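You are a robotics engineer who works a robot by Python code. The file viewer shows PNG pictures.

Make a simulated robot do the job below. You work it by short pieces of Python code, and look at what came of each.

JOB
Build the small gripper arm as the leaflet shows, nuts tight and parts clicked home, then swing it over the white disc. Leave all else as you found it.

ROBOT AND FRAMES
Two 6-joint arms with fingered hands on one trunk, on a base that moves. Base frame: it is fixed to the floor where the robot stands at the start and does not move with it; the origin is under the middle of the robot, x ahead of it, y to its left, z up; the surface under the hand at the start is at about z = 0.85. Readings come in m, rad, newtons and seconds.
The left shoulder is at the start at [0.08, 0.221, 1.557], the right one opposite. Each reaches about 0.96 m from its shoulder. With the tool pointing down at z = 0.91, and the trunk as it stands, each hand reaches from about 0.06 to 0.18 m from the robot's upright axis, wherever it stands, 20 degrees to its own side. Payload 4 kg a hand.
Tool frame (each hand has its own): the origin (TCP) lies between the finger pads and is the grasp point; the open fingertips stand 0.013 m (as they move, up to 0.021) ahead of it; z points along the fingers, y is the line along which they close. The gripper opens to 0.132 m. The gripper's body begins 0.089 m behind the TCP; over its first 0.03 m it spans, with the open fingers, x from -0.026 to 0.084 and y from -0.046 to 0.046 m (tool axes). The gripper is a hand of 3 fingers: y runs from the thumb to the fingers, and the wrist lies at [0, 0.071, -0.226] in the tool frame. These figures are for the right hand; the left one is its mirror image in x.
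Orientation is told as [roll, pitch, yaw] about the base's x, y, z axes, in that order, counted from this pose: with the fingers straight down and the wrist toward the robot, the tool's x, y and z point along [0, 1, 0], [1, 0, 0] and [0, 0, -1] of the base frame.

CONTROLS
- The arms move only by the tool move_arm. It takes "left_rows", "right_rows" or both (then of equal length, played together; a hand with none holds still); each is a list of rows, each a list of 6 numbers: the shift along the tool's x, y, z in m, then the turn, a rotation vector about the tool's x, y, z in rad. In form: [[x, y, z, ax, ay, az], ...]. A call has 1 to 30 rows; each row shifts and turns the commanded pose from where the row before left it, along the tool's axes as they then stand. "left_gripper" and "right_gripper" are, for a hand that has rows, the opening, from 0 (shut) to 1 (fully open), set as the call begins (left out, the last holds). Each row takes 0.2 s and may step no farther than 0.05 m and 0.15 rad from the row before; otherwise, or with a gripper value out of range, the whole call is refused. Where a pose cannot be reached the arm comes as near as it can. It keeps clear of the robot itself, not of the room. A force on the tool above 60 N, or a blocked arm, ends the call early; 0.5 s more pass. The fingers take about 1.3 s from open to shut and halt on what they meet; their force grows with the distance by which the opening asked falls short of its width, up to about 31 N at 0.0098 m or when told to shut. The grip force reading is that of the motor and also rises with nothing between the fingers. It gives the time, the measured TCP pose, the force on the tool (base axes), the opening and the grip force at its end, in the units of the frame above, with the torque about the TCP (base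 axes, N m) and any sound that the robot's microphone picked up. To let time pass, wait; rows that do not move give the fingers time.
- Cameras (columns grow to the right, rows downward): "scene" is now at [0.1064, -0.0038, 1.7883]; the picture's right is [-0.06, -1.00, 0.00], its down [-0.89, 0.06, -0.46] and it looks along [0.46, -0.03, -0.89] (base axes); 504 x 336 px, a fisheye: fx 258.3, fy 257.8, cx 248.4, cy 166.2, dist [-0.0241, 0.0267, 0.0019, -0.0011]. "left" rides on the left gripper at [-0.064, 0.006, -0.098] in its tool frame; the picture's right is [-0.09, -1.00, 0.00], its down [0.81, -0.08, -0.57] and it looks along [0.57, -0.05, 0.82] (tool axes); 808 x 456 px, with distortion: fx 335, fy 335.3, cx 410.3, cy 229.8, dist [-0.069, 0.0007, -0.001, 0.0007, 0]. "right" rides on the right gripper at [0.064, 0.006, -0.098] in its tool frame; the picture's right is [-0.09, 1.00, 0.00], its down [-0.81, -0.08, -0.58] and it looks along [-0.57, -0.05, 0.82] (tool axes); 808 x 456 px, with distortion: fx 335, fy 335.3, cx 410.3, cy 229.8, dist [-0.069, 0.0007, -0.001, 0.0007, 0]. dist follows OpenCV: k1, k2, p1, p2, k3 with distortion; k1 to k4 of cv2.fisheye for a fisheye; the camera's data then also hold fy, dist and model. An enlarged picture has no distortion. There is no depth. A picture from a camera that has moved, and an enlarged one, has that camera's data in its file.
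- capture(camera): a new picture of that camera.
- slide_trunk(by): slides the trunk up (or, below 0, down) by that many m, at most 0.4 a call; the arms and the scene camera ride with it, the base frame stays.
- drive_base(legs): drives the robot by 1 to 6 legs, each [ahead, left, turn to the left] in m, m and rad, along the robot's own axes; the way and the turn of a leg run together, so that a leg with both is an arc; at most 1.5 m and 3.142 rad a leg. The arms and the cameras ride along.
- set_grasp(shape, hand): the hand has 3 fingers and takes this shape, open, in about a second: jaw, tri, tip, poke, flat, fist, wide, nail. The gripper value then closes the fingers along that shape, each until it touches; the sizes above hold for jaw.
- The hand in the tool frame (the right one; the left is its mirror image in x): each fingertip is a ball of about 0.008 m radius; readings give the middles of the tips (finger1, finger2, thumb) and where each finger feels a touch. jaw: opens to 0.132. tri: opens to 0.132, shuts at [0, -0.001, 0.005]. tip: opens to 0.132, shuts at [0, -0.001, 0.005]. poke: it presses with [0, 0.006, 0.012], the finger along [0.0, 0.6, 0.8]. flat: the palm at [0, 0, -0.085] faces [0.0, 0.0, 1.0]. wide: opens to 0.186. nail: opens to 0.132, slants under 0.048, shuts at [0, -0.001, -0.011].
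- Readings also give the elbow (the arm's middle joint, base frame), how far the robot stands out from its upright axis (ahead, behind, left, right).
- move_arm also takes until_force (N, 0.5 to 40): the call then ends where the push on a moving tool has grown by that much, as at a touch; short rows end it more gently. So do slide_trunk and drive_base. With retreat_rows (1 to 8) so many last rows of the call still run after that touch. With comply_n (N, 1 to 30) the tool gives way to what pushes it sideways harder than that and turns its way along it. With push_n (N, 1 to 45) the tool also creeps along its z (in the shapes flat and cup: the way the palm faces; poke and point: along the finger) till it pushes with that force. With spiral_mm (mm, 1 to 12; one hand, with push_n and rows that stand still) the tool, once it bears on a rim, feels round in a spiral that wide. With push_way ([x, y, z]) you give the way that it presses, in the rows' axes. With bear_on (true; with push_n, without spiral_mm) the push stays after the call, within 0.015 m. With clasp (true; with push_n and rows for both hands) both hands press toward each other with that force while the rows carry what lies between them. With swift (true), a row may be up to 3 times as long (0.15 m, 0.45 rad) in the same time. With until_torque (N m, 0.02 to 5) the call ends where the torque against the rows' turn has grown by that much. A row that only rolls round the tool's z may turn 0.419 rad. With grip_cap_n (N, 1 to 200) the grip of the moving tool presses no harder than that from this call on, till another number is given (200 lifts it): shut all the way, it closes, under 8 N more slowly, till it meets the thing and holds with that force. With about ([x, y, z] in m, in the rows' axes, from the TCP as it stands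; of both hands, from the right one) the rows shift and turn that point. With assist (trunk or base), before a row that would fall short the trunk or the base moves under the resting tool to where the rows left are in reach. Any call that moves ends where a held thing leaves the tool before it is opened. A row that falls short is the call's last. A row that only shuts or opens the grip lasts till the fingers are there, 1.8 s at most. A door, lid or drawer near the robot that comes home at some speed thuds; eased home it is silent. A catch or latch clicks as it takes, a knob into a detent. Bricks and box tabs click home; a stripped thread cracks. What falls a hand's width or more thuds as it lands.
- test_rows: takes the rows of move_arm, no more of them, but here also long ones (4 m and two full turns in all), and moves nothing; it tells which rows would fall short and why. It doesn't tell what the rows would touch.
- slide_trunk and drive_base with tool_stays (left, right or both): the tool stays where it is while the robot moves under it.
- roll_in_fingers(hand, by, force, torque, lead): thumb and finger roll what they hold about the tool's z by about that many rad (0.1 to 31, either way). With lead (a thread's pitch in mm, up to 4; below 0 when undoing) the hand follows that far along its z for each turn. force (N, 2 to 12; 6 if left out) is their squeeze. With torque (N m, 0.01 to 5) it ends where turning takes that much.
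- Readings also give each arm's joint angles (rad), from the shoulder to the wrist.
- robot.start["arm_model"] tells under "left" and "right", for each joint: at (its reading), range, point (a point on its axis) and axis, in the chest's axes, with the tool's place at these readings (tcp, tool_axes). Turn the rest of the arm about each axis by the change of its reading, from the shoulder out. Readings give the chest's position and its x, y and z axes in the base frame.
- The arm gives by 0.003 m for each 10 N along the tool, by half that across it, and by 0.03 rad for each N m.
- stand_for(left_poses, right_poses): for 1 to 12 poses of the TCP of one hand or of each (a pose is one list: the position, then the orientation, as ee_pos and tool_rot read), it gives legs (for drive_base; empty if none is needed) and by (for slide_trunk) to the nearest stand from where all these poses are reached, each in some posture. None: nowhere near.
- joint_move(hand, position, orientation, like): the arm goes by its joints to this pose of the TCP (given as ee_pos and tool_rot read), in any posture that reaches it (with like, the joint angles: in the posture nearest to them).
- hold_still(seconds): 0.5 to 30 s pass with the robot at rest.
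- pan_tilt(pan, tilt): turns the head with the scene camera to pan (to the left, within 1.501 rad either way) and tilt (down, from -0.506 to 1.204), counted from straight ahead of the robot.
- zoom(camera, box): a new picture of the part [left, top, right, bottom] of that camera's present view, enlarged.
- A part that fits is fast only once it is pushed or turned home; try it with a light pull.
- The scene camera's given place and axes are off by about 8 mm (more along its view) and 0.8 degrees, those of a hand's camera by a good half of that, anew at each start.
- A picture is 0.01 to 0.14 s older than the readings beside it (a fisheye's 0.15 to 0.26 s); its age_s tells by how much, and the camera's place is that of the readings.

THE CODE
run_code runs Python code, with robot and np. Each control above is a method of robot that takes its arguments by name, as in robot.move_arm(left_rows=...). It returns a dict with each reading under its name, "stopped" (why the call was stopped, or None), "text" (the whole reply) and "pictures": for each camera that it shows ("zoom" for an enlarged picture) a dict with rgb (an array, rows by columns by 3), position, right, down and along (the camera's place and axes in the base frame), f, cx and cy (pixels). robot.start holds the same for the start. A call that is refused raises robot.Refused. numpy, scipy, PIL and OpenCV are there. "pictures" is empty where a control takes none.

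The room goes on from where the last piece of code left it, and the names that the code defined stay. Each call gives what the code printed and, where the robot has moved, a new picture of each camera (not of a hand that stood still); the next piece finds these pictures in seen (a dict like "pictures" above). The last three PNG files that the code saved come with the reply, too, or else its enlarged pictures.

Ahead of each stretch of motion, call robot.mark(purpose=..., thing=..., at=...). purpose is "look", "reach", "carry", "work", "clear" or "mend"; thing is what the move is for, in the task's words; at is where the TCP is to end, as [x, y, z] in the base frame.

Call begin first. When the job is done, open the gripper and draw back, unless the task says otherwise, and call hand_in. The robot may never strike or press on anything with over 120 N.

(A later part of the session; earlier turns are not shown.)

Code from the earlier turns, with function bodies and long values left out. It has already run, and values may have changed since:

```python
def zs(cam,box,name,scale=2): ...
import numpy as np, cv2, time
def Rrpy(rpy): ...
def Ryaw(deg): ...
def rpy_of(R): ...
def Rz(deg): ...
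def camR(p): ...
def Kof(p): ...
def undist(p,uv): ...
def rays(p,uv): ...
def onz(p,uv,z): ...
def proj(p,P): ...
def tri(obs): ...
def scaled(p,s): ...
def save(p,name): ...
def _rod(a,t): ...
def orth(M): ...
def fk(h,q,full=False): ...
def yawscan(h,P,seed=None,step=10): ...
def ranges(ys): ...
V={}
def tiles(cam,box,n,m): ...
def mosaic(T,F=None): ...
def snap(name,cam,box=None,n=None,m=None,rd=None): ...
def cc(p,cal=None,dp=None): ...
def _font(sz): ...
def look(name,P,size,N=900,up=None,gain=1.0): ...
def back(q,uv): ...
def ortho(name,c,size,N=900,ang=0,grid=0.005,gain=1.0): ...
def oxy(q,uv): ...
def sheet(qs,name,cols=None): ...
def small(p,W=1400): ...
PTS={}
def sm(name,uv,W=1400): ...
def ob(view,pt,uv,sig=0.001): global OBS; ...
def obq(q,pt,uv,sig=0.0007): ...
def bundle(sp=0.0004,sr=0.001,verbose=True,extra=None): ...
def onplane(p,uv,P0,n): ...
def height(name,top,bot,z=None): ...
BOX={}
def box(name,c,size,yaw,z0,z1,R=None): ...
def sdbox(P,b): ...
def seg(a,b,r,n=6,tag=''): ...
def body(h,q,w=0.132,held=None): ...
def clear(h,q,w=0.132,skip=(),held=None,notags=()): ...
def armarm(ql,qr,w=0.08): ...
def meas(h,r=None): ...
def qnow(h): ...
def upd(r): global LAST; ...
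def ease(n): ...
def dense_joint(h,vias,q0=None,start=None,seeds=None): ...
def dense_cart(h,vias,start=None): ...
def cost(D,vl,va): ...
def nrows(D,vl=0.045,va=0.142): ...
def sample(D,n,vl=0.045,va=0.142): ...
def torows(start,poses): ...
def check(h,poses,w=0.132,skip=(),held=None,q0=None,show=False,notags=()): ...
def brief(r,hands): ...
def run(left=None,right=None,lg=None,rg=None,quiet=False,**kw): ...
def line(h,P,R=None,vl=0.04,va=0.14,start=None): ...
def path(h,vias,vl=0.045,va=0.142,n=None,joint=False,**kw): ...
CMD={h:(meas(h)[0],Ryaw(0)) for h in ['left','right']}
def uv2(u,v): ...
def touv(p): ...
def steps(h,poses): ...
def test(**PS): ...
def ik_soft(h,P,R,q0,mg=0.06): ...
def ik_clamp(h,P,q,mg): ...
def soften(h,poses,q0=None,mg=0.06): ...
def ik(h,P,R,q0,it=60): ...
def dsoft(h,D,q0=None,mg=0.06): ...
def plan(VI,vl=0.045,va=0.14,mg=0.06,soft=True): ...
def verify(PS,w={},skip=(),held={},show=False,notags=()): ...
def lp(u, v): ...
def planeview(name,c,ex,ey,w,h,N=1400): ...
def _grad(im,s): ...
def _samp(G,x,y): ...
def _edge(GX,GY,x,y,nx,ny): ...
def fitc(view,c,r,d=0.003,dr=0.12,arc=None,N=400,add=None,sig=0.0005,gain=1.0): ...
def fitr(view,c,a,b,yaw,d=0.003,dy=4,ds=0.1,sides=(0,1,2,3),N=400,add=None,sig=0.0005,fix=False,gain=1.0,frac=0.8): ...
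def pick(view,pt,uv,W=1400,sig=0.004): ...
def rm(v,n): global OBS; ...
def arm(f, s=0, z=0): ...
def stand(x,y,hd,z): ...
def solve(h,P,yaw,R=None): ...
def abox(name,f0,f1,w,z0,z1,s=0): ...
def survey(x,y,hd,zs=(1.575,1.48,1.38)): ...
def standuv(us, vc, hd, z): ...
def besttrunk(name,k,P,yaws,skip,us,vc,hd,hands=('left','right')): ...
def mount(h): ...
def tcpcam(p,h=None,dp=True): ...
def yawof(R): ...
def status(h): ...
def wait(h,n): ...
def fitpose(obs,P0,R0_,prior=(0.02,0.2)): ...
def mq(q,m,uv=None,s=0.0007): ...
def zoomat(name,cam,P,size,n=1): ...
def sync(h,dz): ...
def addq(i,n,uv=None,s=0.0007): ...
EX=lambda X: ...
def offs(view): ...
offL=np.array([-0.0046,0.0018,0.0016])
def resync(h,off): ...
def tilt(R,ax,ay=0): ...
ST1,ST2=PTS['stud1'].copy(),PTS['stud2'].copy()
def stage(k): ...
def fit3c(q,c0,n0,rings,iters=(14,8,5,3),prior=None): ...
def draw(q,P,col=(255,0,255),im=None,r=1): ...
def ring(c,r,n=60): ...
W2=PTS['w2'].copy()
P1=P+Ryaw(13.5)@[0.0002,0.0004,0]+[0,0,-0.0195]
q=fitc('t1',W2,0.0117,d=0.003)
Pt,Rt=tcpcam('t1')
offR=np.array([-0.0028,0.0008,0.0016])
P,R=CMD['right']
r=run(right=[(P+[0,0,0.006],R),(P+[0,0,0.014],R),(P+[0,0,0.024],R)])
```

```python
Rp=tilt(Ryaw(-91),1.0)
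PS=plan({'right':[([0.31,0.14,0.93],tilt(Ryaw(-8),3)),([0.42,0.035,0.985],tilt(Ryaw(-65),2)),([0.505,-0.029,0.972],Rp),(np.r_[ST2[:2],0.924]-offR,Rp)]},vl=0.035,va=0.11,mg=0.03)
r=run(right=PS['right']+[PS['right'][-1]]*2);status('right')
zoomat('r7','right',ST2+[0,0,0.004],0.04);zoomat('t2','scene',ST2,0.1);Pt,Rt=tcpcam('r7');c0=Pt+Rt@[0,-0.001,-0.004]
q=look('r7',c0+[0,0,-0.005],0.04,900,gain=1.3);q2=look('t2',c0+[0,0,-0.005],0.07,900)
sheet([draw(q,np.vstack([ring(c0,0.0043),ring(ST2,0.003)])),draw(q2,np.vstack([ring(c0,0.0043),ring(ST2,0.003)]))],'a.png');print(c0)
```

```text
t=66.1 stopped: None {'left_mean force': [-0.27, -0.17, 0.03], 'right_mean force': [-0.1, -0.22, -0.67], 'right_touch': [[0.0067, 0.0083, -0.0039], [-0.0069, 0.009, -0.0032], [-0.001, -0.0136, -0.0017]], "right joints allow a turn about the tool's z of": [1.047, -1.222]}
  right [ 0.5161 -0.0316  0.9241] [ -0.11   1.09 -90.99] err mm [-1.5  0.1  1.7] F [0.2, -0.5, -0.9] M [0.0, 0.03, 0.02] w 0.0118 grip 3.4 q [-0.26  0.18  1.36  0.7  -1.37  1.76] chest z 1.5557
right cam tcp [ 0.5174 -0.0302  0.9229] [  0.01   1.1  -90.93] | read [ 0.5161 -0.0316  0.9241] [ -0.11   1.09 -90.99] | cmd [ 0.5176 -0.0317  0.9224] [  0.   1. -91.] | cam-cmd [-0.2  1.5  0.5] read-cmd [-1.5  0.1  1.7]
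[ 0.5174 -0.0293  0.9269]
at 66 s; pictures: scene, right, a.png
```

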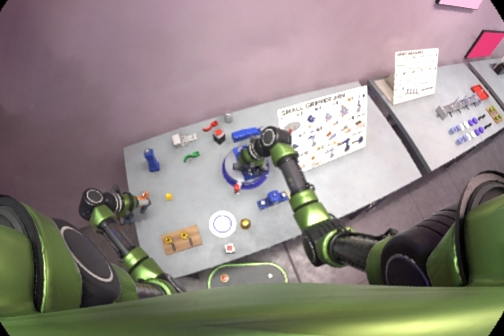

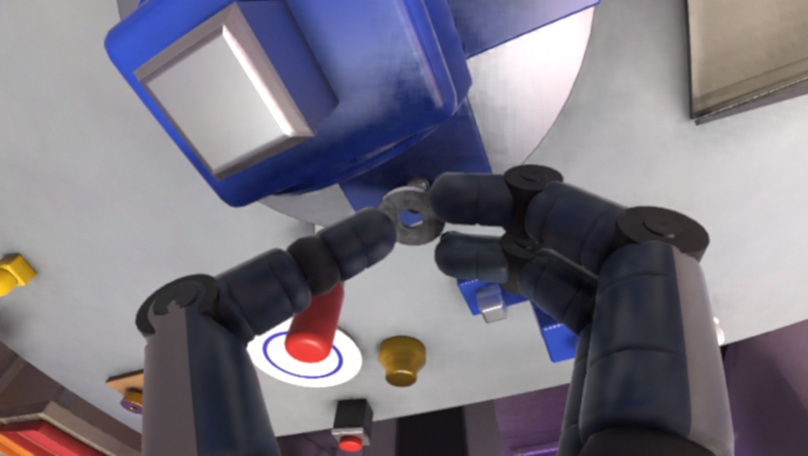

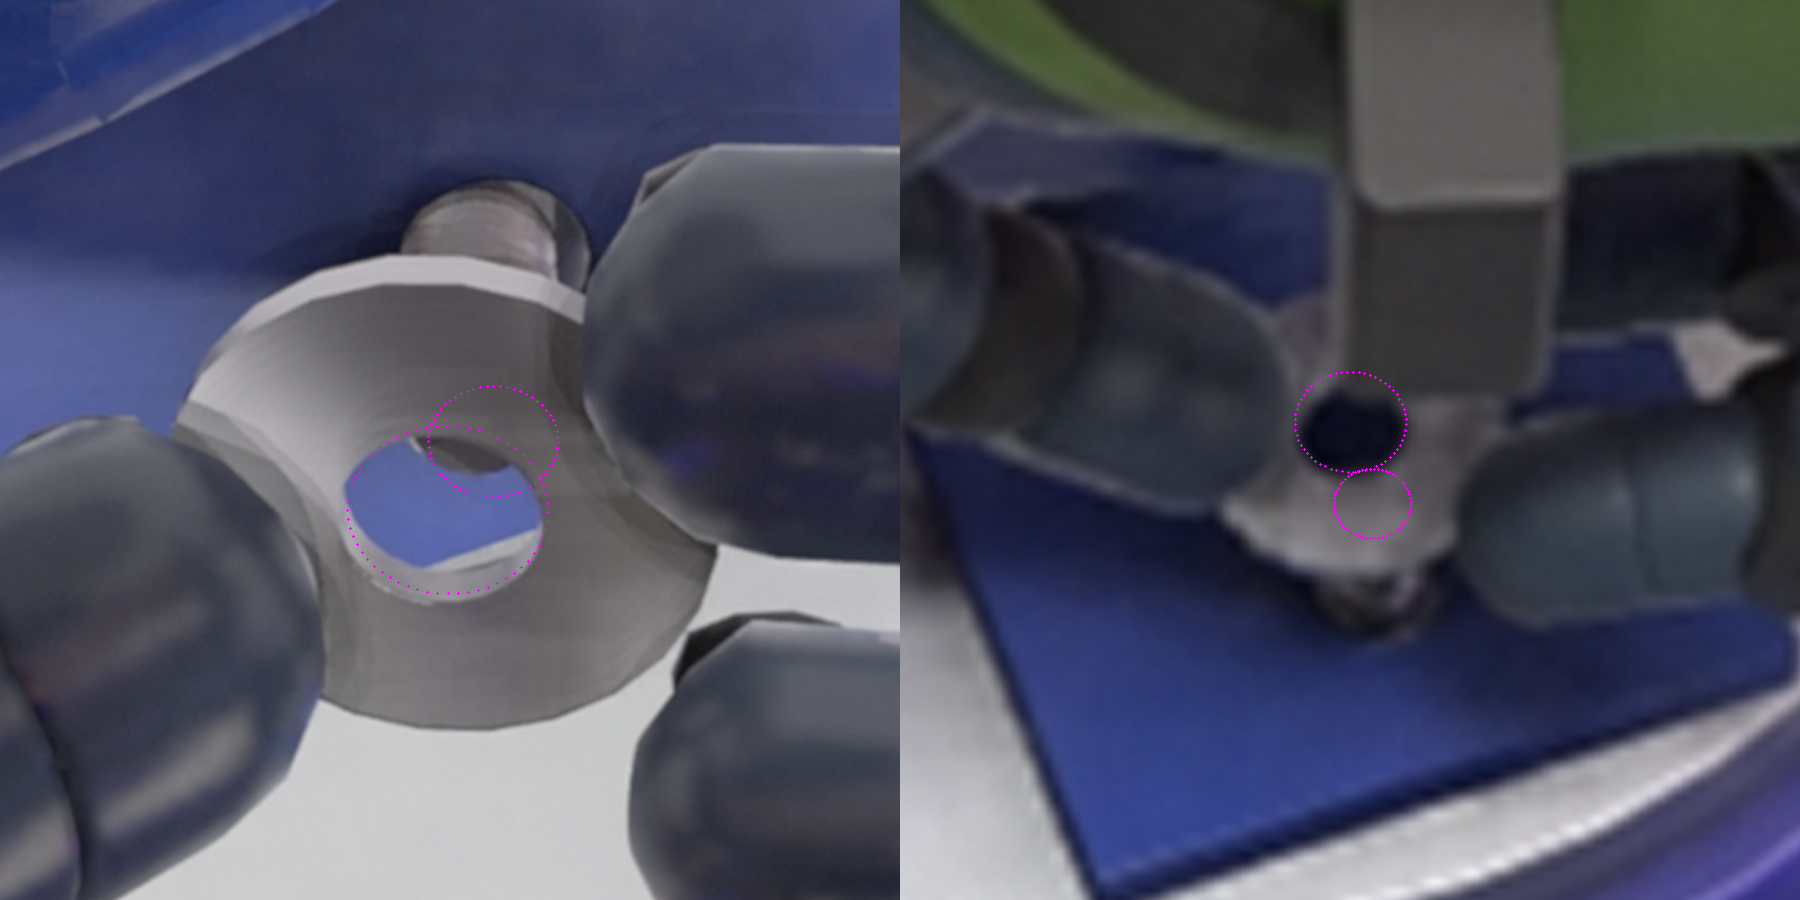

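```python
cw,e=tri([(q,[445,518]),(q2,[455,422])]);top=onz(q,[485,418],ST2[2]);print(cw,e,top)
cw2,nw,im=fit3c(q,onz(q,[445,518],c0[2]),[0,0,1],[(0.0117,0,[(-30,60),(150,230)]),(0.0043,0,[(0,356)])],iters=(8,5,3));print(cw2,nw)
cw=onz(q,[445,518],(cw[2]+cw2[2]+c0[2])/3);wt=Rt.T@(cw-Pt);print(cw,wt)
P,R=CMD['right'];P1=P+np.r_[(top-cw)[:2],ST2[2]+0.0035-cw[2]];print(P1-P)
r=run(right=line('right',P1,vl=0.005)+[(P1,R)]*2)
zoomat('t1','right',ST2,0.03);Pt,Rt=tcpcam('t1');cw=Pt+Rt@wt;print(Pt,cw)
q=look('t1',cw+[0,0,-0.003],0.03,900,gain=1.5);save(draw(q,np.vstack([ring(cw,0.0043),ring(np.r_[cw[:2],ST2[2]],0.003)])),'a.png')
```

```text
[ 0.5172 -0.0294  0.9272] [0.0002 0.0002] [ 0.5161 -0.0307  0.9174]
[ 0.5189 -0.0291  0.9299] [-0.0652  0.0888  0.9939]
[ 0.5177 -0.0292  0.928 ] [ 0.0004 -0.0011 -0.0051]
[-0.0016 -0.0015 -0.0071]
t=67.0 stopped: None {'left_mean force': [0.08, -0.23, -0.17], 'right_mean force': [0.11, 0.12, -0.21], 'right_touch': [[0.0065, 0.0074, -0.004], [-0.0074, 0.0087, -0.0024], [-0.0015, -0.0136, -0.0019]], "right joints allow a turn about the tool's z of": [1.047, -1.396]}
  right [ 0.5146 -0.0326  0.9159] [ -0.11   1.09 -90.99] err mm [-1.4  0.6  0.6] F [-0.4, -1.2, -0.1] M [-0.02, -0.06, 0.0] w 0.0114 grip 3.3 q [-0.26  0.18  1.34  0.7  -1.36  1.75] chest z 1.5557
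[ 0.5153 -0.0321  0.916 ] [ 0.5157 -0.0311  0.9211]
at 67 s; pictures: scene, right, a.png
```

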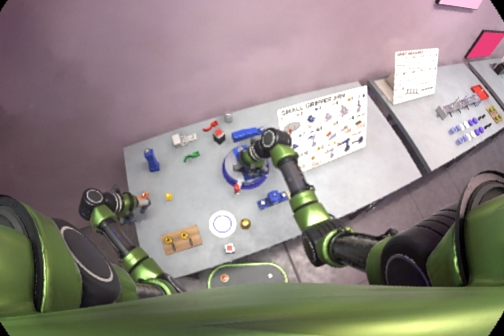

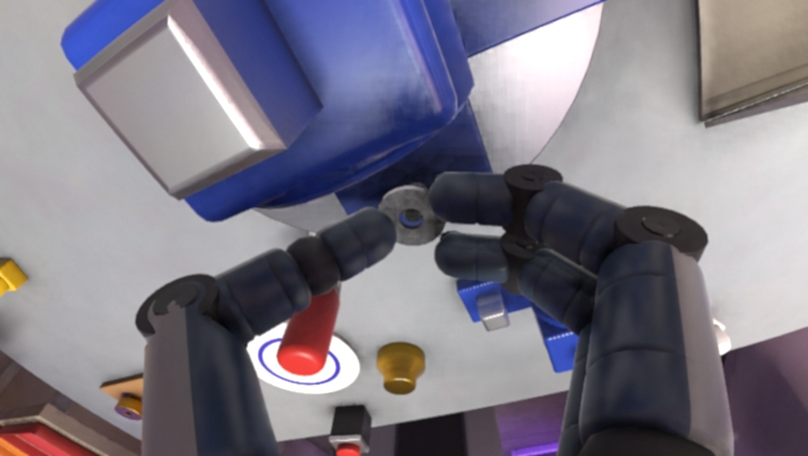

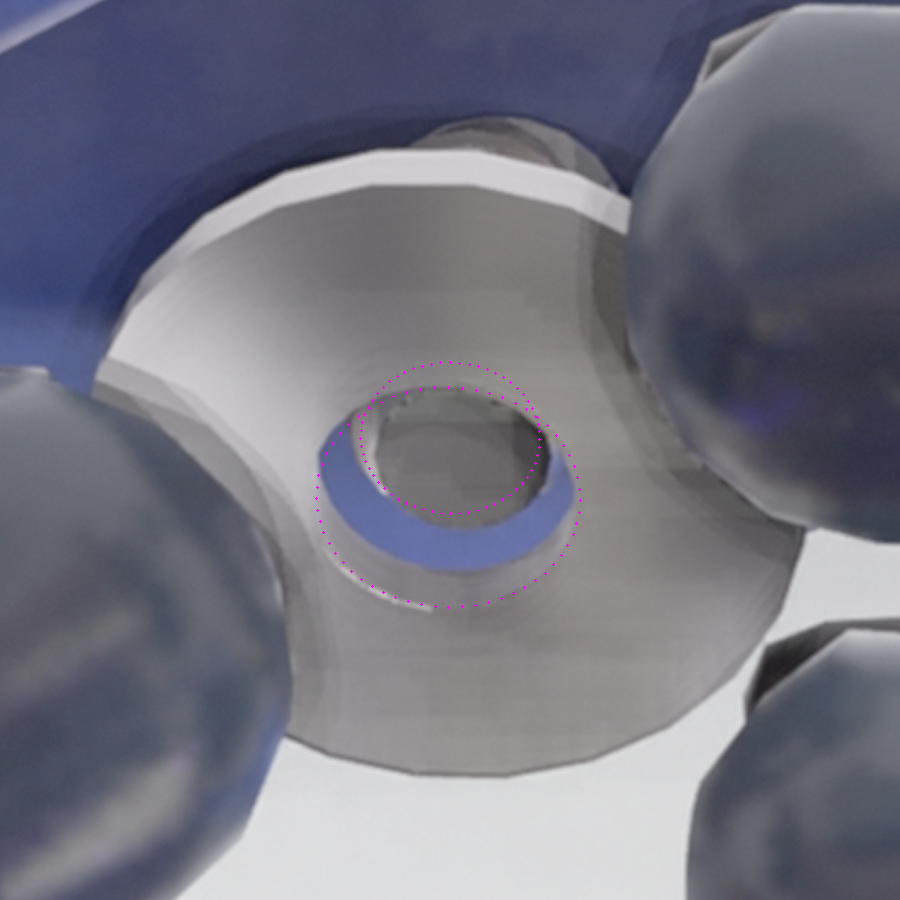

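```python
P,R=CMD['right'];P1=P+Ryaw(-91)@[-0.0002,0.0004,0]
r=run(right=[(P1,R)]+[(P1+[0,0,-z/1000],R) for z in(1,2,3,4.5,7,9.5,11.5)],until_force=3)
if r['stopped']: sync('right',0.0006)
status('right')
zoomat('t1','right',ST2-[0,0,0.006],0.03);Pt,Rt=tcpcam('t1');cw=Pt+Rt@wt;print(Pt,cw)
q=look('t1',cw+[0,0,0.002],0.04,900,gain=1.4);save(draw(q,np.vstack([ring(cw,0.0043),ring(np.r_[cw[:2],ST2[2]],0.003)])),'a.png')
```

```text
t=69.1 stopped: None {'right_touch': [[0.0076, 0.0082, -0.0039], [-0.0074, 0.0092, -0.0034], [-0.0019, -0.0129, -0.0014]], "right joints allow a turn about the tool's z of": [1.047, -1.571]}
  right [ 0.5139 -0.0325  0.9058] [  0.     1.09 -90.99] err mm [-1.9  1.1  2. ] F [2.7, 0.6, 1.0] M [0.03, 0.0, 0.02] w 0.0115 grip 5.1 q [-0.26  0.18  1.31  0.71 -1.34  1.73] chest z 1.5557
right cam tcp [ 0.5143 -0.0325  0.9064] [ -0.     1.12 -90.93] | read [ 0.5139 -0.0325  0.9058] [  0.     1.09 -90.99] | cmd [ 0.5158 -0.0336  0.9038] [  0.   1. -91.] | cam-cmd [-1.4  1.1  2.7] read-cmd [-1.9  1.1  2. ]
[ 0.5143 -0.0325  0.9064] [ 0.5147 -0.0316  0.9115]
at 69 s; pictures: scene, right, a.png
```

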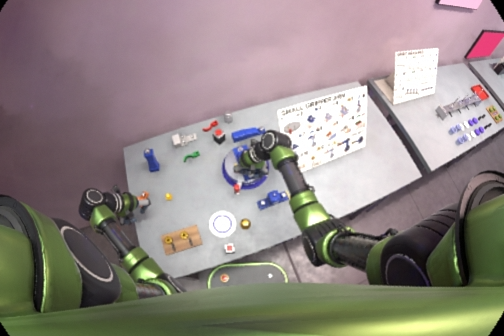

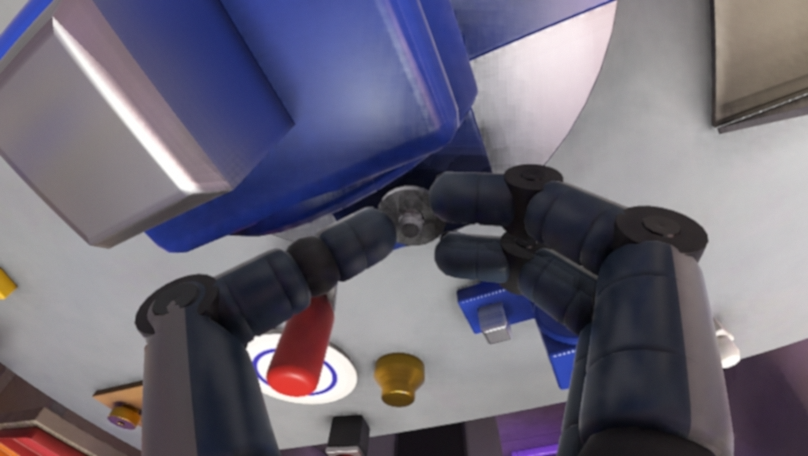

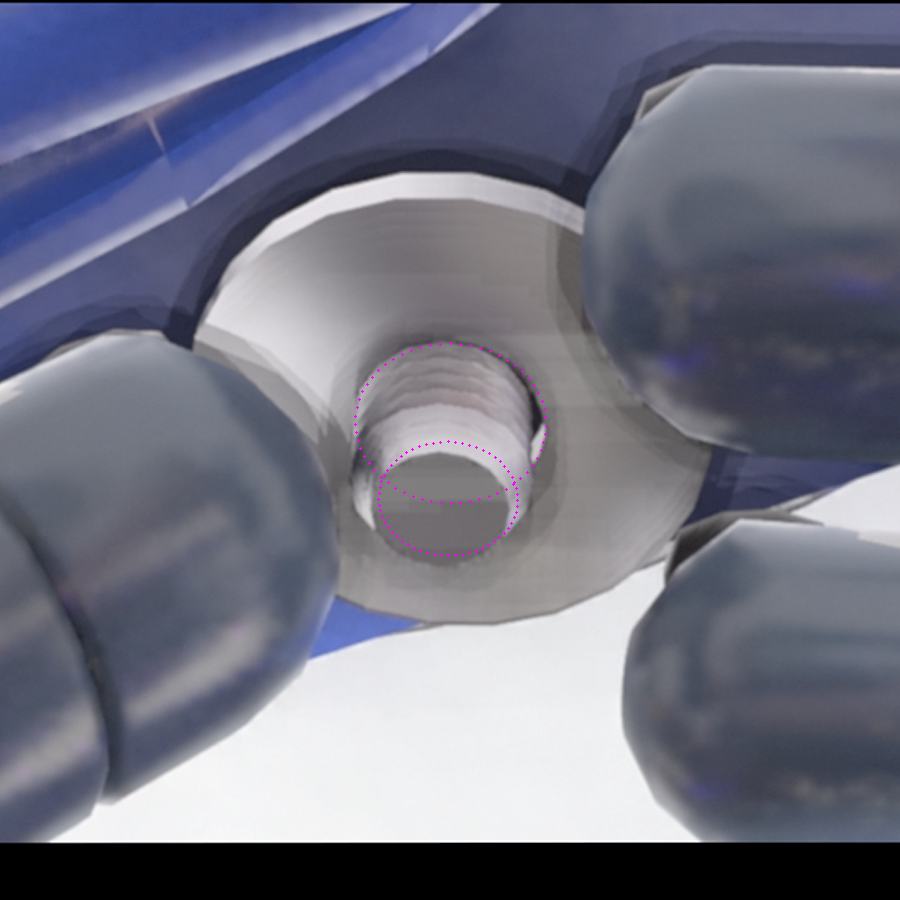

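```python
robot.mark(purpose='clear',thing='second washer',at=[0.43,-0.22,1.02])
r=run(right=wait('right',1),rg=0.026/0.132)
zoomat('t1','right',ST2-[0,0,0.01],0.04);save(look('t1',ST2-[0,0,0.01],0.05,700,gain=1.4),'a.png')
N1,N2=PTS['nut1'].copy(),PTS['nut2'].copy()
q=look('l2',N1-[0,0,0.006],0.05,700,up=[0,0,1],gain=1.3)
save(draw(q,np.vstack([ring(N1,0.0143),ring(N1-[0,0,0.01],0.0143),ring(N1-[0,0,0.016],0.009)])),'b.png')
r=robot.set_grasp(shape='tip',hand='left');upd(r);print(r['left_fingertips'])
P,R=CMD['right']
PS=plan({'right':[(P+[0,0,0.045],R),([0.485,-0.09,1.0],Ryaw(-91)),([0.42,-0.215,1.0],Ryaw(-91))],'left':[([0.285,0.30,0.925],Ryaw(109)),(np.r_[N1[:2],0.895]-offL,Ryaw(107))]},vl=0.035)
verify(PS,w={'left':0.06,'right':0.03},skip=['turntable','studs','table'])
```

```text
t=70.3 stopped: None {'left_mean force': [-0.07, 0.13, 0.0], 'right_mean force': [0.87, -0.13, 0.2], "right joints allow a turn about the tool's z of": [1.047, -1.571]}
  right [ 0.5118 -0.0326  0.9056] [ -0.11   1.09 -90.99] err mm [-4.   1.   1.8] F [0.0, -0.4, -0.7] M [-0.02, -0.02, -0.01] w 0.0259 grip 0.1 q [-0.26  0.18  1.31  0.71 -1.33  1.73] chest z 1.5557
[[-0.0127, 0.0714, 0.0062], [0.0123, 0.0702, 0.006], [-0.0004, -0.0725, 0.0044]]
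right 11 rows; joint margin 0.14, largest joint step 0.12 bad [] clearance (0.0108, 'm_sh', 'finger', 0) end q [ 0.19 -0.08  1.9   0.72 -1.87  1.6 ]
left 11 rows; joint margin 0.19, largest joint step 0.04 bad [] clearance (0.0122, 'nut2', 'tip', 10) end q [ 0.66 -0.4   1.85  0.65 -1.71  1.22]
arm to arm 0.2517 [(np.float64(0.0322), np.float64(0.0079)), (np.float64(0.0174), np.float64(0.0351))]
every row is in reach
at 71 s; pictures: scene, right, left, a.png, b.png
```

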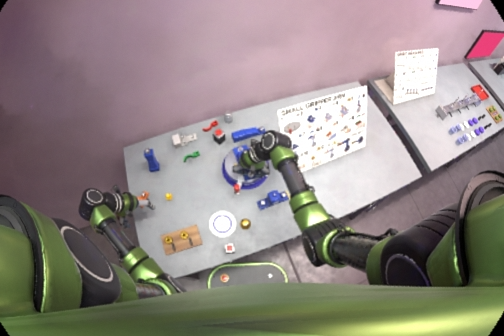

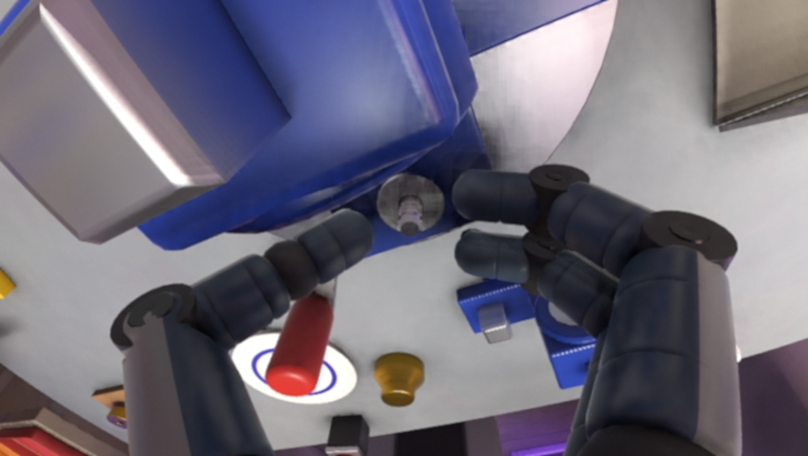

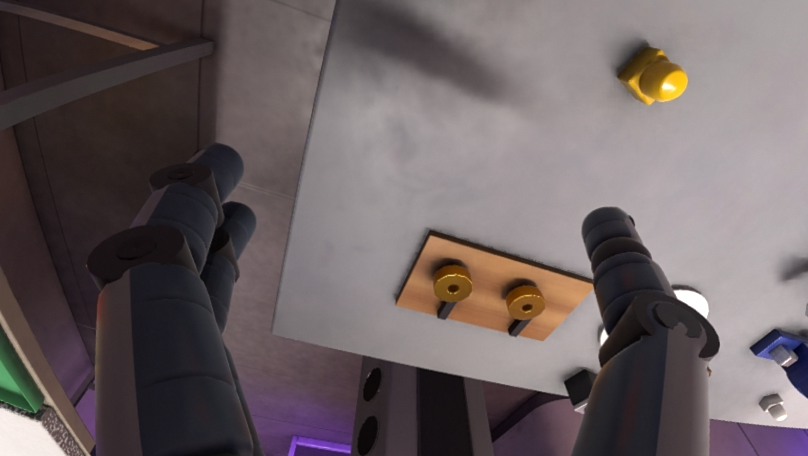

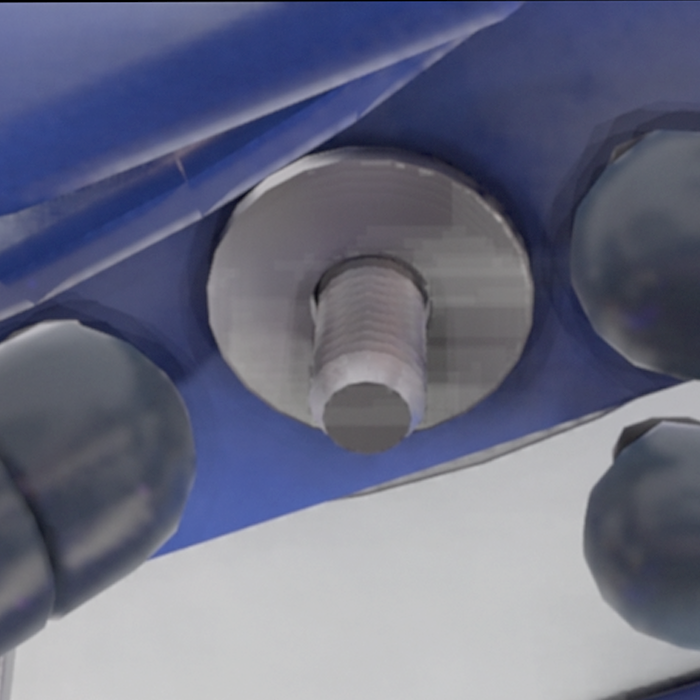

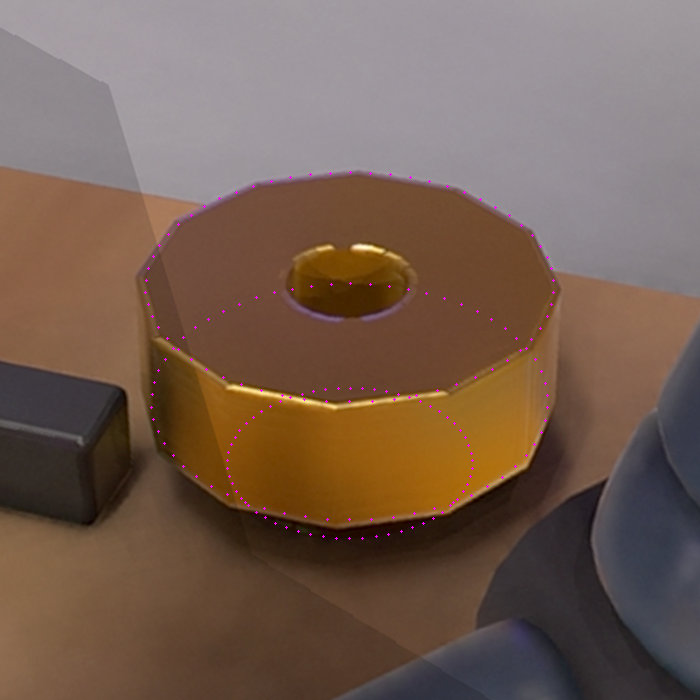

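```python
robot.mark(purpose='reach',thing='first nut (step 4)',at=[float(N1[0]),float(N1[1]),0.873])
r=run(left=PS['left']+[PS['left'][-1]],right=PS['right'],lg=0.04/0.132);print(r['left_fingertips']);status('left')
snap('l4','left',box=[220,80,620,400],n=2,m=2);q=fitc('l4',N1,0.0143,d=0.004);Pt,Rt=tcpcam('l4');print(q['c'],q['r'],'nut in tool',Rt.T@(q['c']-Pt),Pt)
save(small(V['l4'],1000),'a.png')
```

```text
t=75.1 stopped: None {"left joints allow a turn about the tool's z of": [0.524, -0.175], "right joints allow a turn about the tool's z of": [1.396, -0.175]}
  left [0.2747 0.2906 0.8936] [  0.17  -0.29 107.09] err mm [-2.8  0.3  0.2] F [0.0, 0.5, -0.1] M [0.02, 0.01, -0.03] w 0.0411 grip 0.0 q [ 0.67 -0.41  1.86  0.65 -1.71  1.21] chest z 1.5566
  right [ 0.418  -0.2134  1.0029] [ -0.11   0.06 -90.87] err mm [-2.   1.6  2.9] F [-0.4, -0.4, 1.0] M [0.01, -0.01, -0.01] w 0.026 grip 0.0 q [ 0.19 -0.1   1.92  0.73 -1.87  1.61] chest z 1.5566
[[-0.0125, 0.0284, 0.0048], [0.0119, 0.0278, 0.0052], [0.0003, -0.0288, 0.0045]]
left cam tcp [0.2739 0.2907 0.8945] [  0.16  -0.26 107.1 ] | read [0.2747 0.2906 0.8936] [  0.17  -0.29 107.09] | cmd [0.2775 0.2903 0.8934] [  0.   0. 107.] | cam-cmd [-3.6  0.4  1.1] read-cmd [-2.8  0.3  0.2]
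[0.2727 0.2921 0.873 ] 0.014313533166317208 nut in tool [0.0006 0.0016 0.0215] [0.2739 0.2907 0.8945]
at 75 s; pictures: scene, right, left, a.png
```

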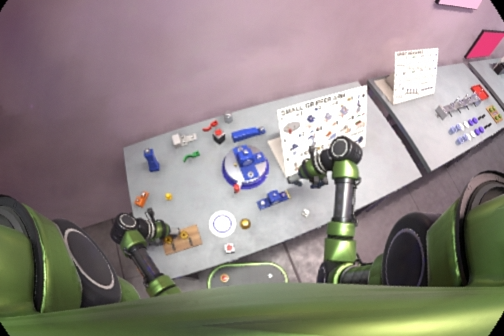

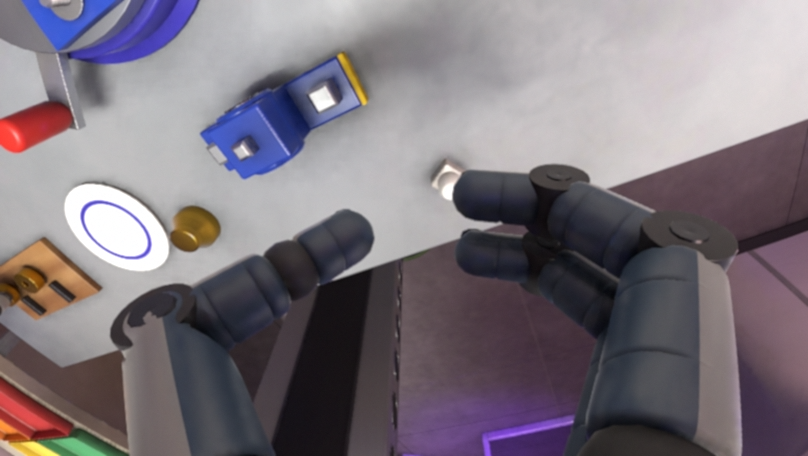

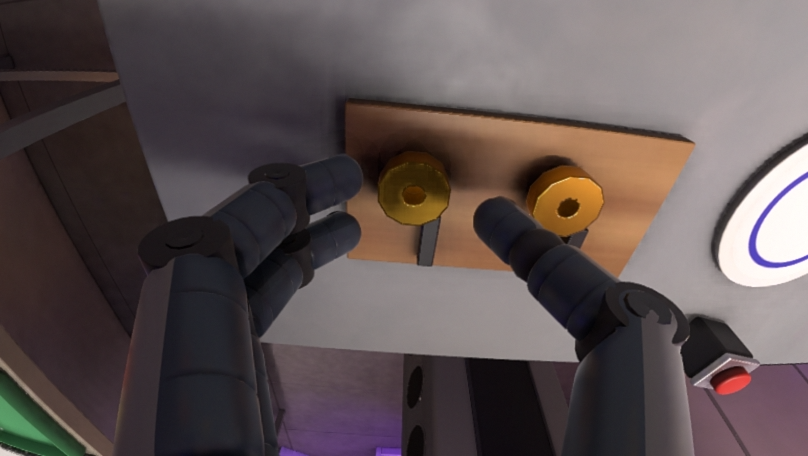

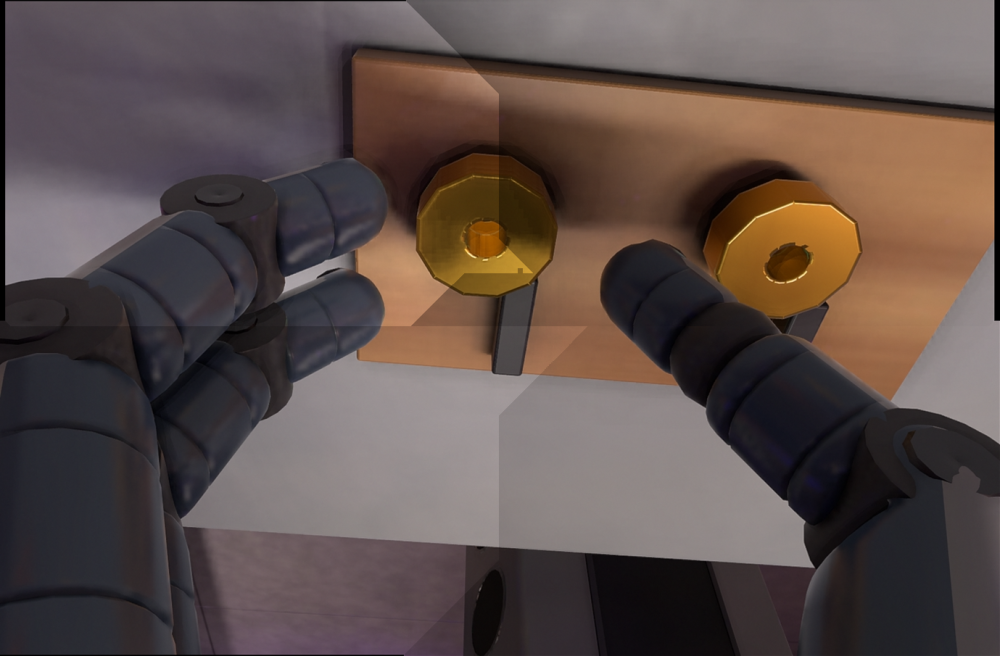

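```python
P,R=CMD['left'];P1=P+R@[0.0004,0.0001,0]+[0,0,-0.0213]
r=run(left=line('left',P1,vl=0.009)+[(P1,R)],lg=0.033/0.132);status('left')
if abs(r['left_ft_force'][2])<2.5:
    r=run(left=wait('left',1),lg=0.0,grip_cap_n=10);print(r['left_fingertips'])
zoomat('t1','left',N1,0.06);save(small(V['t1'],1000),'a.png')
```

```text
t=76.2 stopped: None {"left joints allow a turn about the tool's z of": [0.698, -0.175]}
  left [0.2727 0.2903 0.8728] [  0.17  -0.29 107.09] err mm [-4.3 -0.   0.7] F [0.6, 0.2, -0.1] M [0.01, 0.0, -0.04] w 0.034 grip 0.0 q [ 0.67 -0.4   1.79  0.64 -1.67  1.17] chest z 1.5566
left cam tcp [0.2715 0.2911 0.8737] [  0.2   -0.29 107.08] | read [0.2727 0.2903 0.8728] [  0.17  -0.29 107.09] | cmd [0.277  0.2903 0.8721] [  0.   0. 107.] | cam-cmd [-5.5  0.8  1.6] read-cmd [-4.3 -0.   0.7]
t=77.5 stopped: None {'left_mean force': [0.1, -0.09, 0.13], 'left_touch': [[-0.0081, 0.0136, 0.0055], [0.0074, 0.0144, 0.0047], [0.0008, -0.0131, 0.0048]], 'right_mean force': [-0.15, 0.08, 0.06], "left joints allow a turn about the tool's z of": [0.698, -0.175]}
  left [0.273  0.2902 0.8726] [  0.17  -0.29 107.09] err mm [-4.  -0.1  0.5] F [0.4, -0.4, 0.2] M [0.0, 0.02, 0.02] w 0.0232 grip 7.3 q [ 0.67 -0.4   1.79  0.64 -1.67  1.17] chest z 1.5566
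[[-0.0118, 0.0178, 0.0049], [0.0122, 0.0196, 0.0052], [0.0005, -0.0202, 0.0029]]
at 77 s; pictures: scene, left, a.png
```

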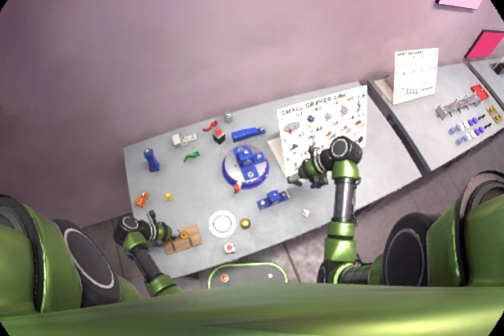

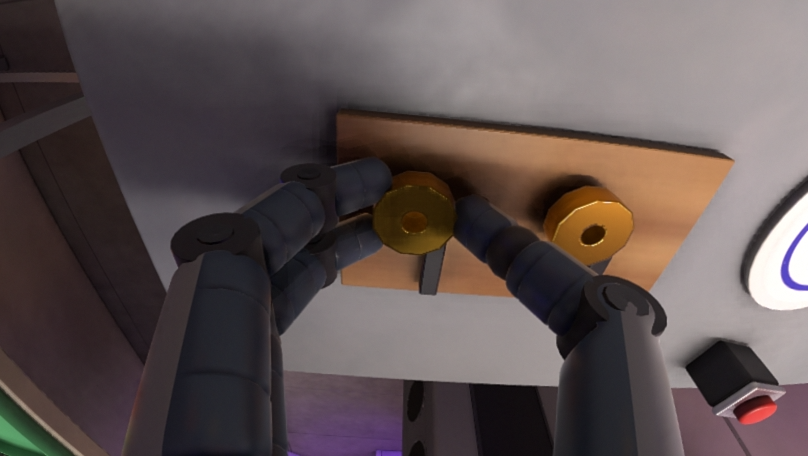

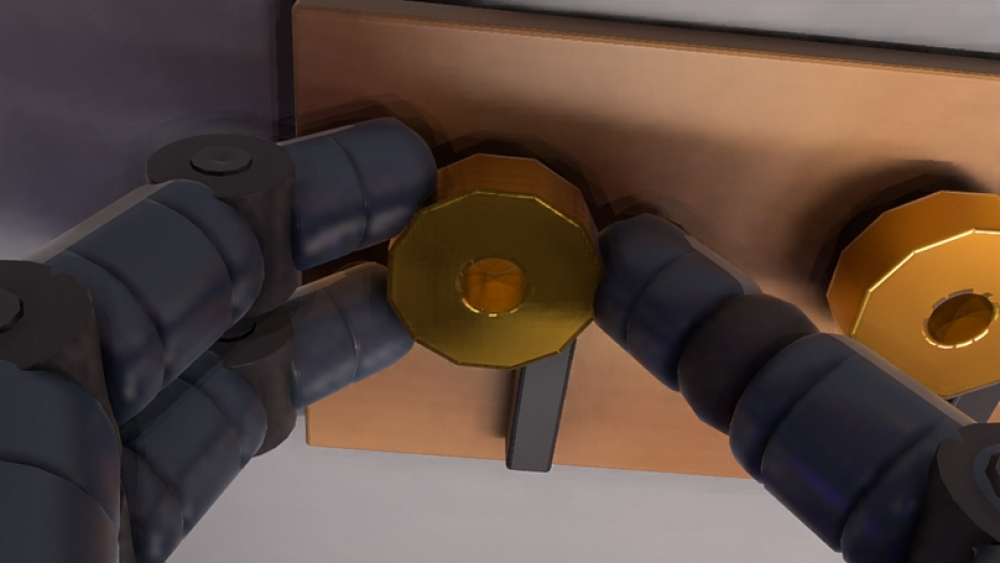

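```python
q=fitc('t1',N1,0.0143,d=0.003);Pt,Rt=tcpcam('t1');nt0=Rt.T@(q['c']-Pt);print('nut top in tool',nt0,q['r'])
del BOX['nut1']
robot.mark(purpose='carry',thing='first nut onto the far stud (step 4)',at=[float(ST1[0]),float(ST1[1]),0.932])
offF=np.array([-0.0046,0.001,0.001]);P,R=CMD['left'];Rp=Ryaw(107)
PS=plan({'left':[(P+[0.002,0,0.025],R),([0.46,0.17,0.975],Rp),([0.61,0.04,0.99],Rp),(np.r_[ST1[:2],0.941]-Rp@[nt0[0],nt0[1],0]-offF,Rp)]},vl=0.04)
verify(PS,w={'left':0.03},skip=['table','nut2','bar2'],held={'left':[([0,0,0.006],0.015)]})
r=run(left=PS['left']+[PS['left'][-1]]*2);status('left')
zoomat('l5','left',ST1+[0,0,0.005],0.05);Pt,Rt=tcpcam('l5');c0=Pt+Rt@nt0
q=look('l5',c0+[0,0,-0.014],0.055,900,gain=1.3)
save(draw(q,np.vstack([ring(c0,0.0143),ring(c0,0.0043),ring(ST1,0.003),ring(ST1-[0,0,0.0135],0.0117),ring(ST1-[0,0,0.0135],0.0038)])),'a.png');print(c0)
```

```text
nut top in tool [-0.0008  0.0018  0.0005] 0.014308599380397066
left 16 rows; joint margin 0.28, largest joint step 0.18 bad [] clearance (0.001, 'studs', 'held', 15) end q [-0.27  0.54  0.87  0.66 -1.09  1.93]
arm to arm 0.207 [(np.float64(0.0395), np.float64(0.0))]
every row is in reach
t=81.2 stopped: None {'left_mean force': [0.61, -0.28, -0.85], 'left_touch': [[-0.0087, 0.0129, 0.0048], [0.0073, 0.014, 0.0051], [0.0008, -0.0136, 0.0037]], 'right_mean force': [0.16, -0.06, 0.02], "left joints allow a turn about the tool's z of": [0.698, -0.698]}
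  left [0.6309 0.002  0.939 ] [  0.06  -0.06 107.03] err mm [-2.6  0.7 -1. ] F [0.2, 0.8, -1.1] M [-0.04, 0.0, 0.0] w 0.0228 grip 7.6 q [-0.28  0.5   0.94  0.64 -1.11  1.96] chest z 1.5566
left cam tcp [0.6296 0.0021 0.9387] [  0.12  -0.13 106.99] | read [0.6309 0.002  0.939 ] [  0.06  -0.06 107.03] | cmd [0.6335 0.0013 0.94  ] [  0.   0. 107.] | cam-cmd [-3.9  0.8 -1.3] read-cmd [-2.6  0.7 -1. ]
[0.6298 0.0041 0.9382]
at 81 s; pictures: scene, left, a.png
```

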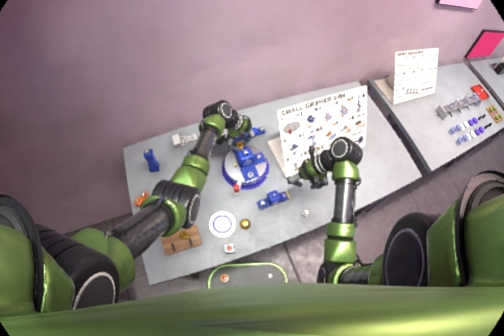

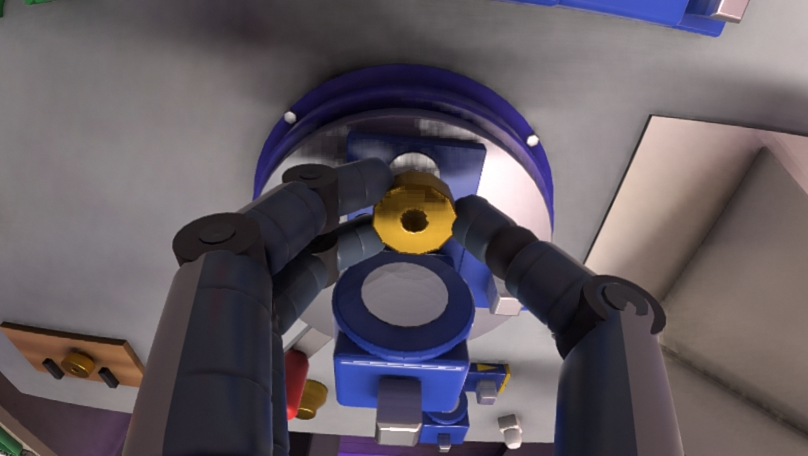

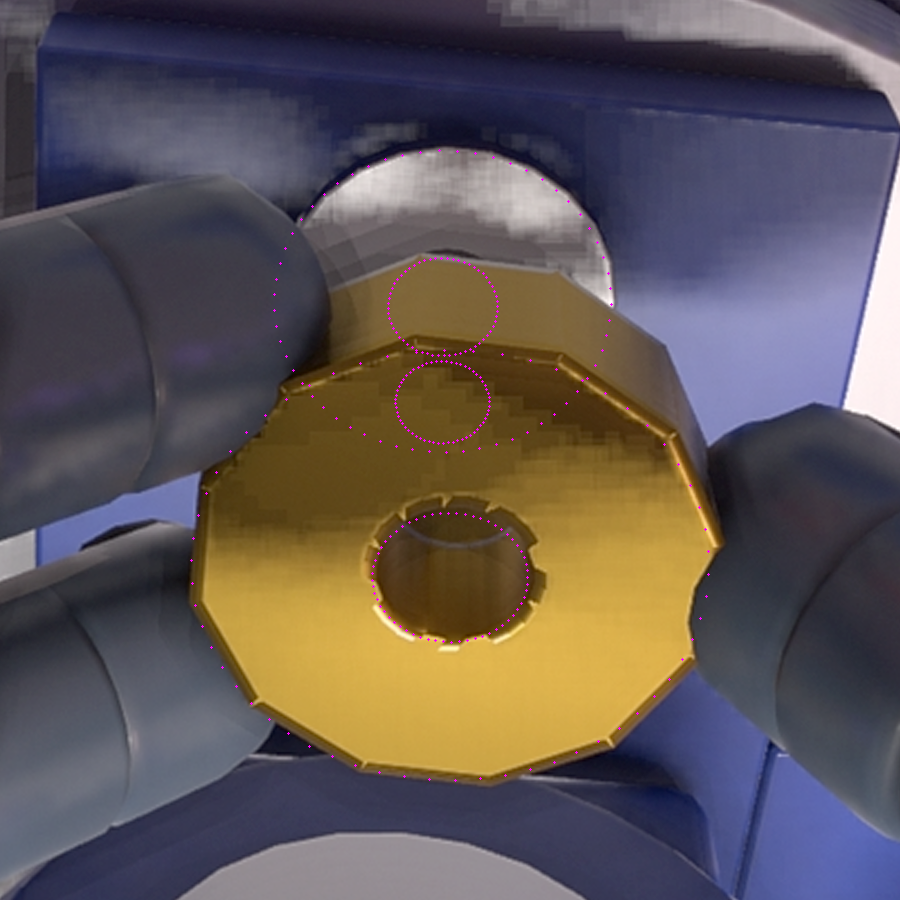

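```python
P,R=CMD['left'];P1=P+[-0.0008,0.0003,0]
r=run(left=[(P1,R)]+[(P1+[0,0,-z/1000],R) for z in(1,2.5,4,5.5,7,8.5,10,11.5,13)],until_force=3.5)
if r['stopped']: sync('left',0.0)
status('left')
zoomat('t1','left',ST1+[0,0,0.005],0.05);Pt,Rt=tcpcam('t1');c0=Pt+Rt@nt0
q=look('t1',c0+[0,0,-0.012],0.055,900,gain=1.3)
save(draw(q,np.vstack([ring(c0,0.0143),ring(c0,0.0043),ring(ST1,0.003),ring(ST1-[0,0,0.0135],0.0117)])),'a.png');print(c0)
```

```text
t=83.6 stopped: None {'left_touch': [[-0.0081, 0.0125, 0.0053], [0.0073, 0.014, 0.0054], [0.0009, -0.0138, 0.0026]], "left joints allow a turn about the tool's z of": [0.698, -0.698]}
  left [0.6298 0.001  0.9276] [  0.06  -0.17 106.97] err mm [-2.9 -0.6  0.6] F [-0.4, 0.2, -0.8] M [0.03, 0.01, 0.01] w 0.0237 grip 6.9 q [-0.28  0.52  0.89  0.66 -1.08  1.92] chest z 1.5566
left cam tcp [0.6278 0.0026 0.926 ] [  0.08  -0.18 107.06] | read [0.6298 0.001  0.9276] [  0.06  -0.17 106.97] | cmd [0.6327 0.0016 0.927 ] [  0.   0. 107.] | cam-cmd [-5.  1. -1.] read-cmd [-2.9 -0.6  0.6]
[0.6279 0.0046 0.9255]
at 84 s; pictures: scene, left, a.png
```

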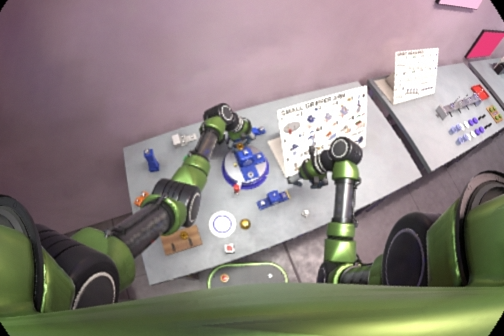

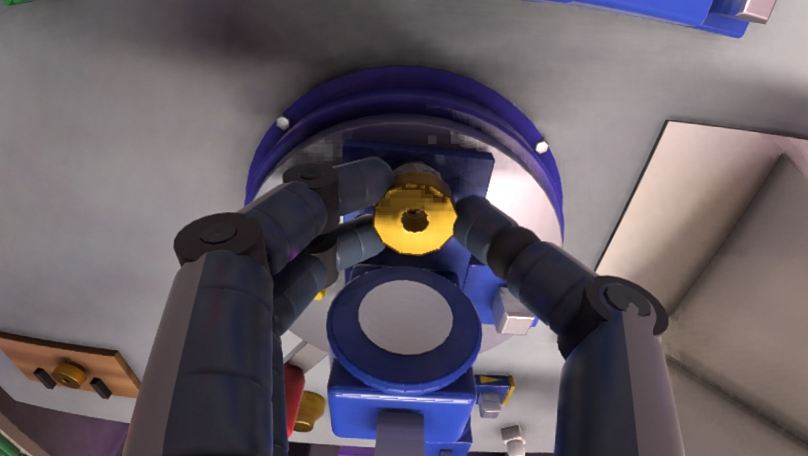

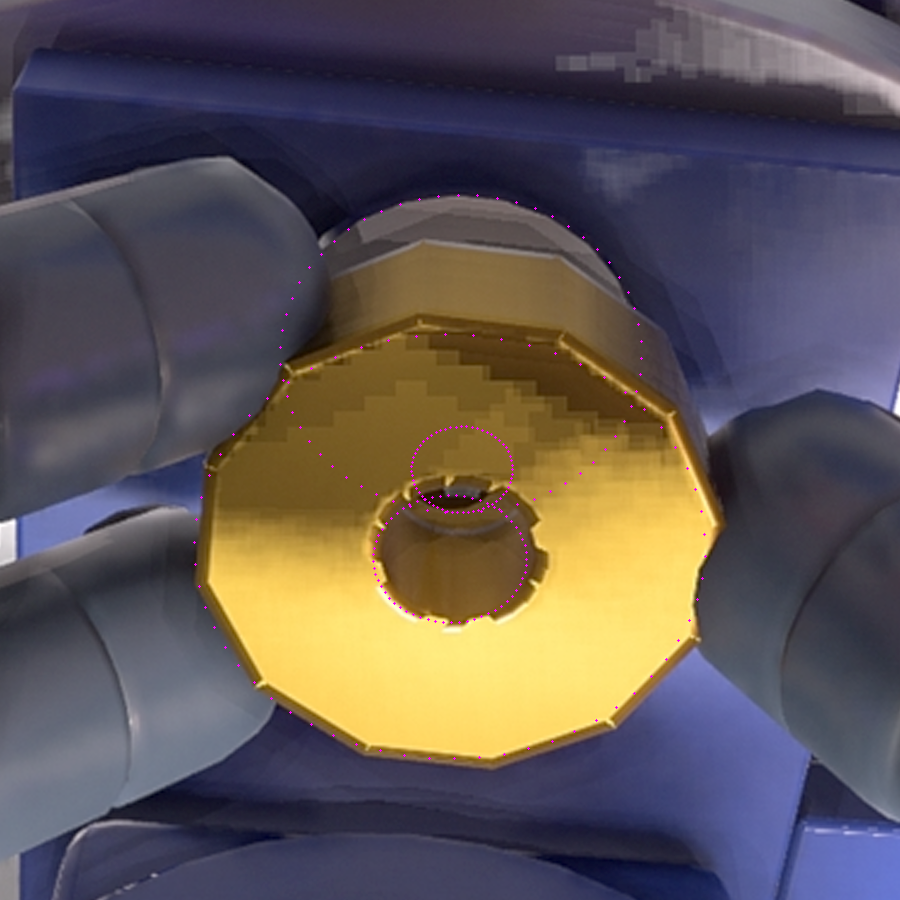

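```python
P,R=CMD['left']
r=run(left=[(P+[0,0,-z/1000],R) for z in(1,2,3,4,5,6,7)],until_force=3.5)
if r['stopped']: sync('left',-0.0005)
status('left')
def nutview(st,h='left',name='a.png'):
    zoomat('t1',h,st+[0,0,0.003],0.05);Pt,Rt=tcpcam('t1');c0=Pt+Rt@nt0
    q=look('t1',st+[0,0,-0.004],0.055,900,gain=1.3)
    save(draw(q,np.vstack([ring(c0,0.0143),ring(st,0.003),ring(st-[0,0,0.0135],0.0117)])),name);print(c0);return q
q=nutview(ST1)
```

```text
t=85.5 stopped: stopped in row 7 (left hand): the force on the tool changed by as much as was asked; the commanded pose now lies on the row's line, as far along as the tool got {'left_touch': [[-0.0075, 0.0127, 0.0047], [0.007, 0.0157, 0.0048], [0.0002, -0.0131, 0.0031]], "left joints allow a turn about the tool's z of": [0.524, -0.698], 'stopped in row 7 (left hand)': "the force on the tool changed by as much as was asked; the commanded pose now lies on the row's line, as far along as the tool got"}
  left [0.629  0.002  0.9237] [  0.06  -0.06 107.03] err mm [-3.7  0.4  3.7] F [-1.6, 1.7, 0.3] M [0.0, 0.02, -0.01] w 0.0225 grip 10.5 q [-0.28  0.52  0.87  0.66 -1.06  1.92] chest z 1.5566
left cam tcp [0.6294 0.0028 0.9247] [  0.05  -0.09 106.96] | read [0.629  0.002  0.9237] [  0.06  -0.06 107.03] | cmd [0.6327 0.0016 0.9252] [  0.   0. 107.] | cam-cmd [-3.3  1.2 -0.5] read-cmd [-3.7  0.4 -1.5]
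[0.6296 0.0048 0.9242]
at 85 s; pictures: scene, left, a.png
```

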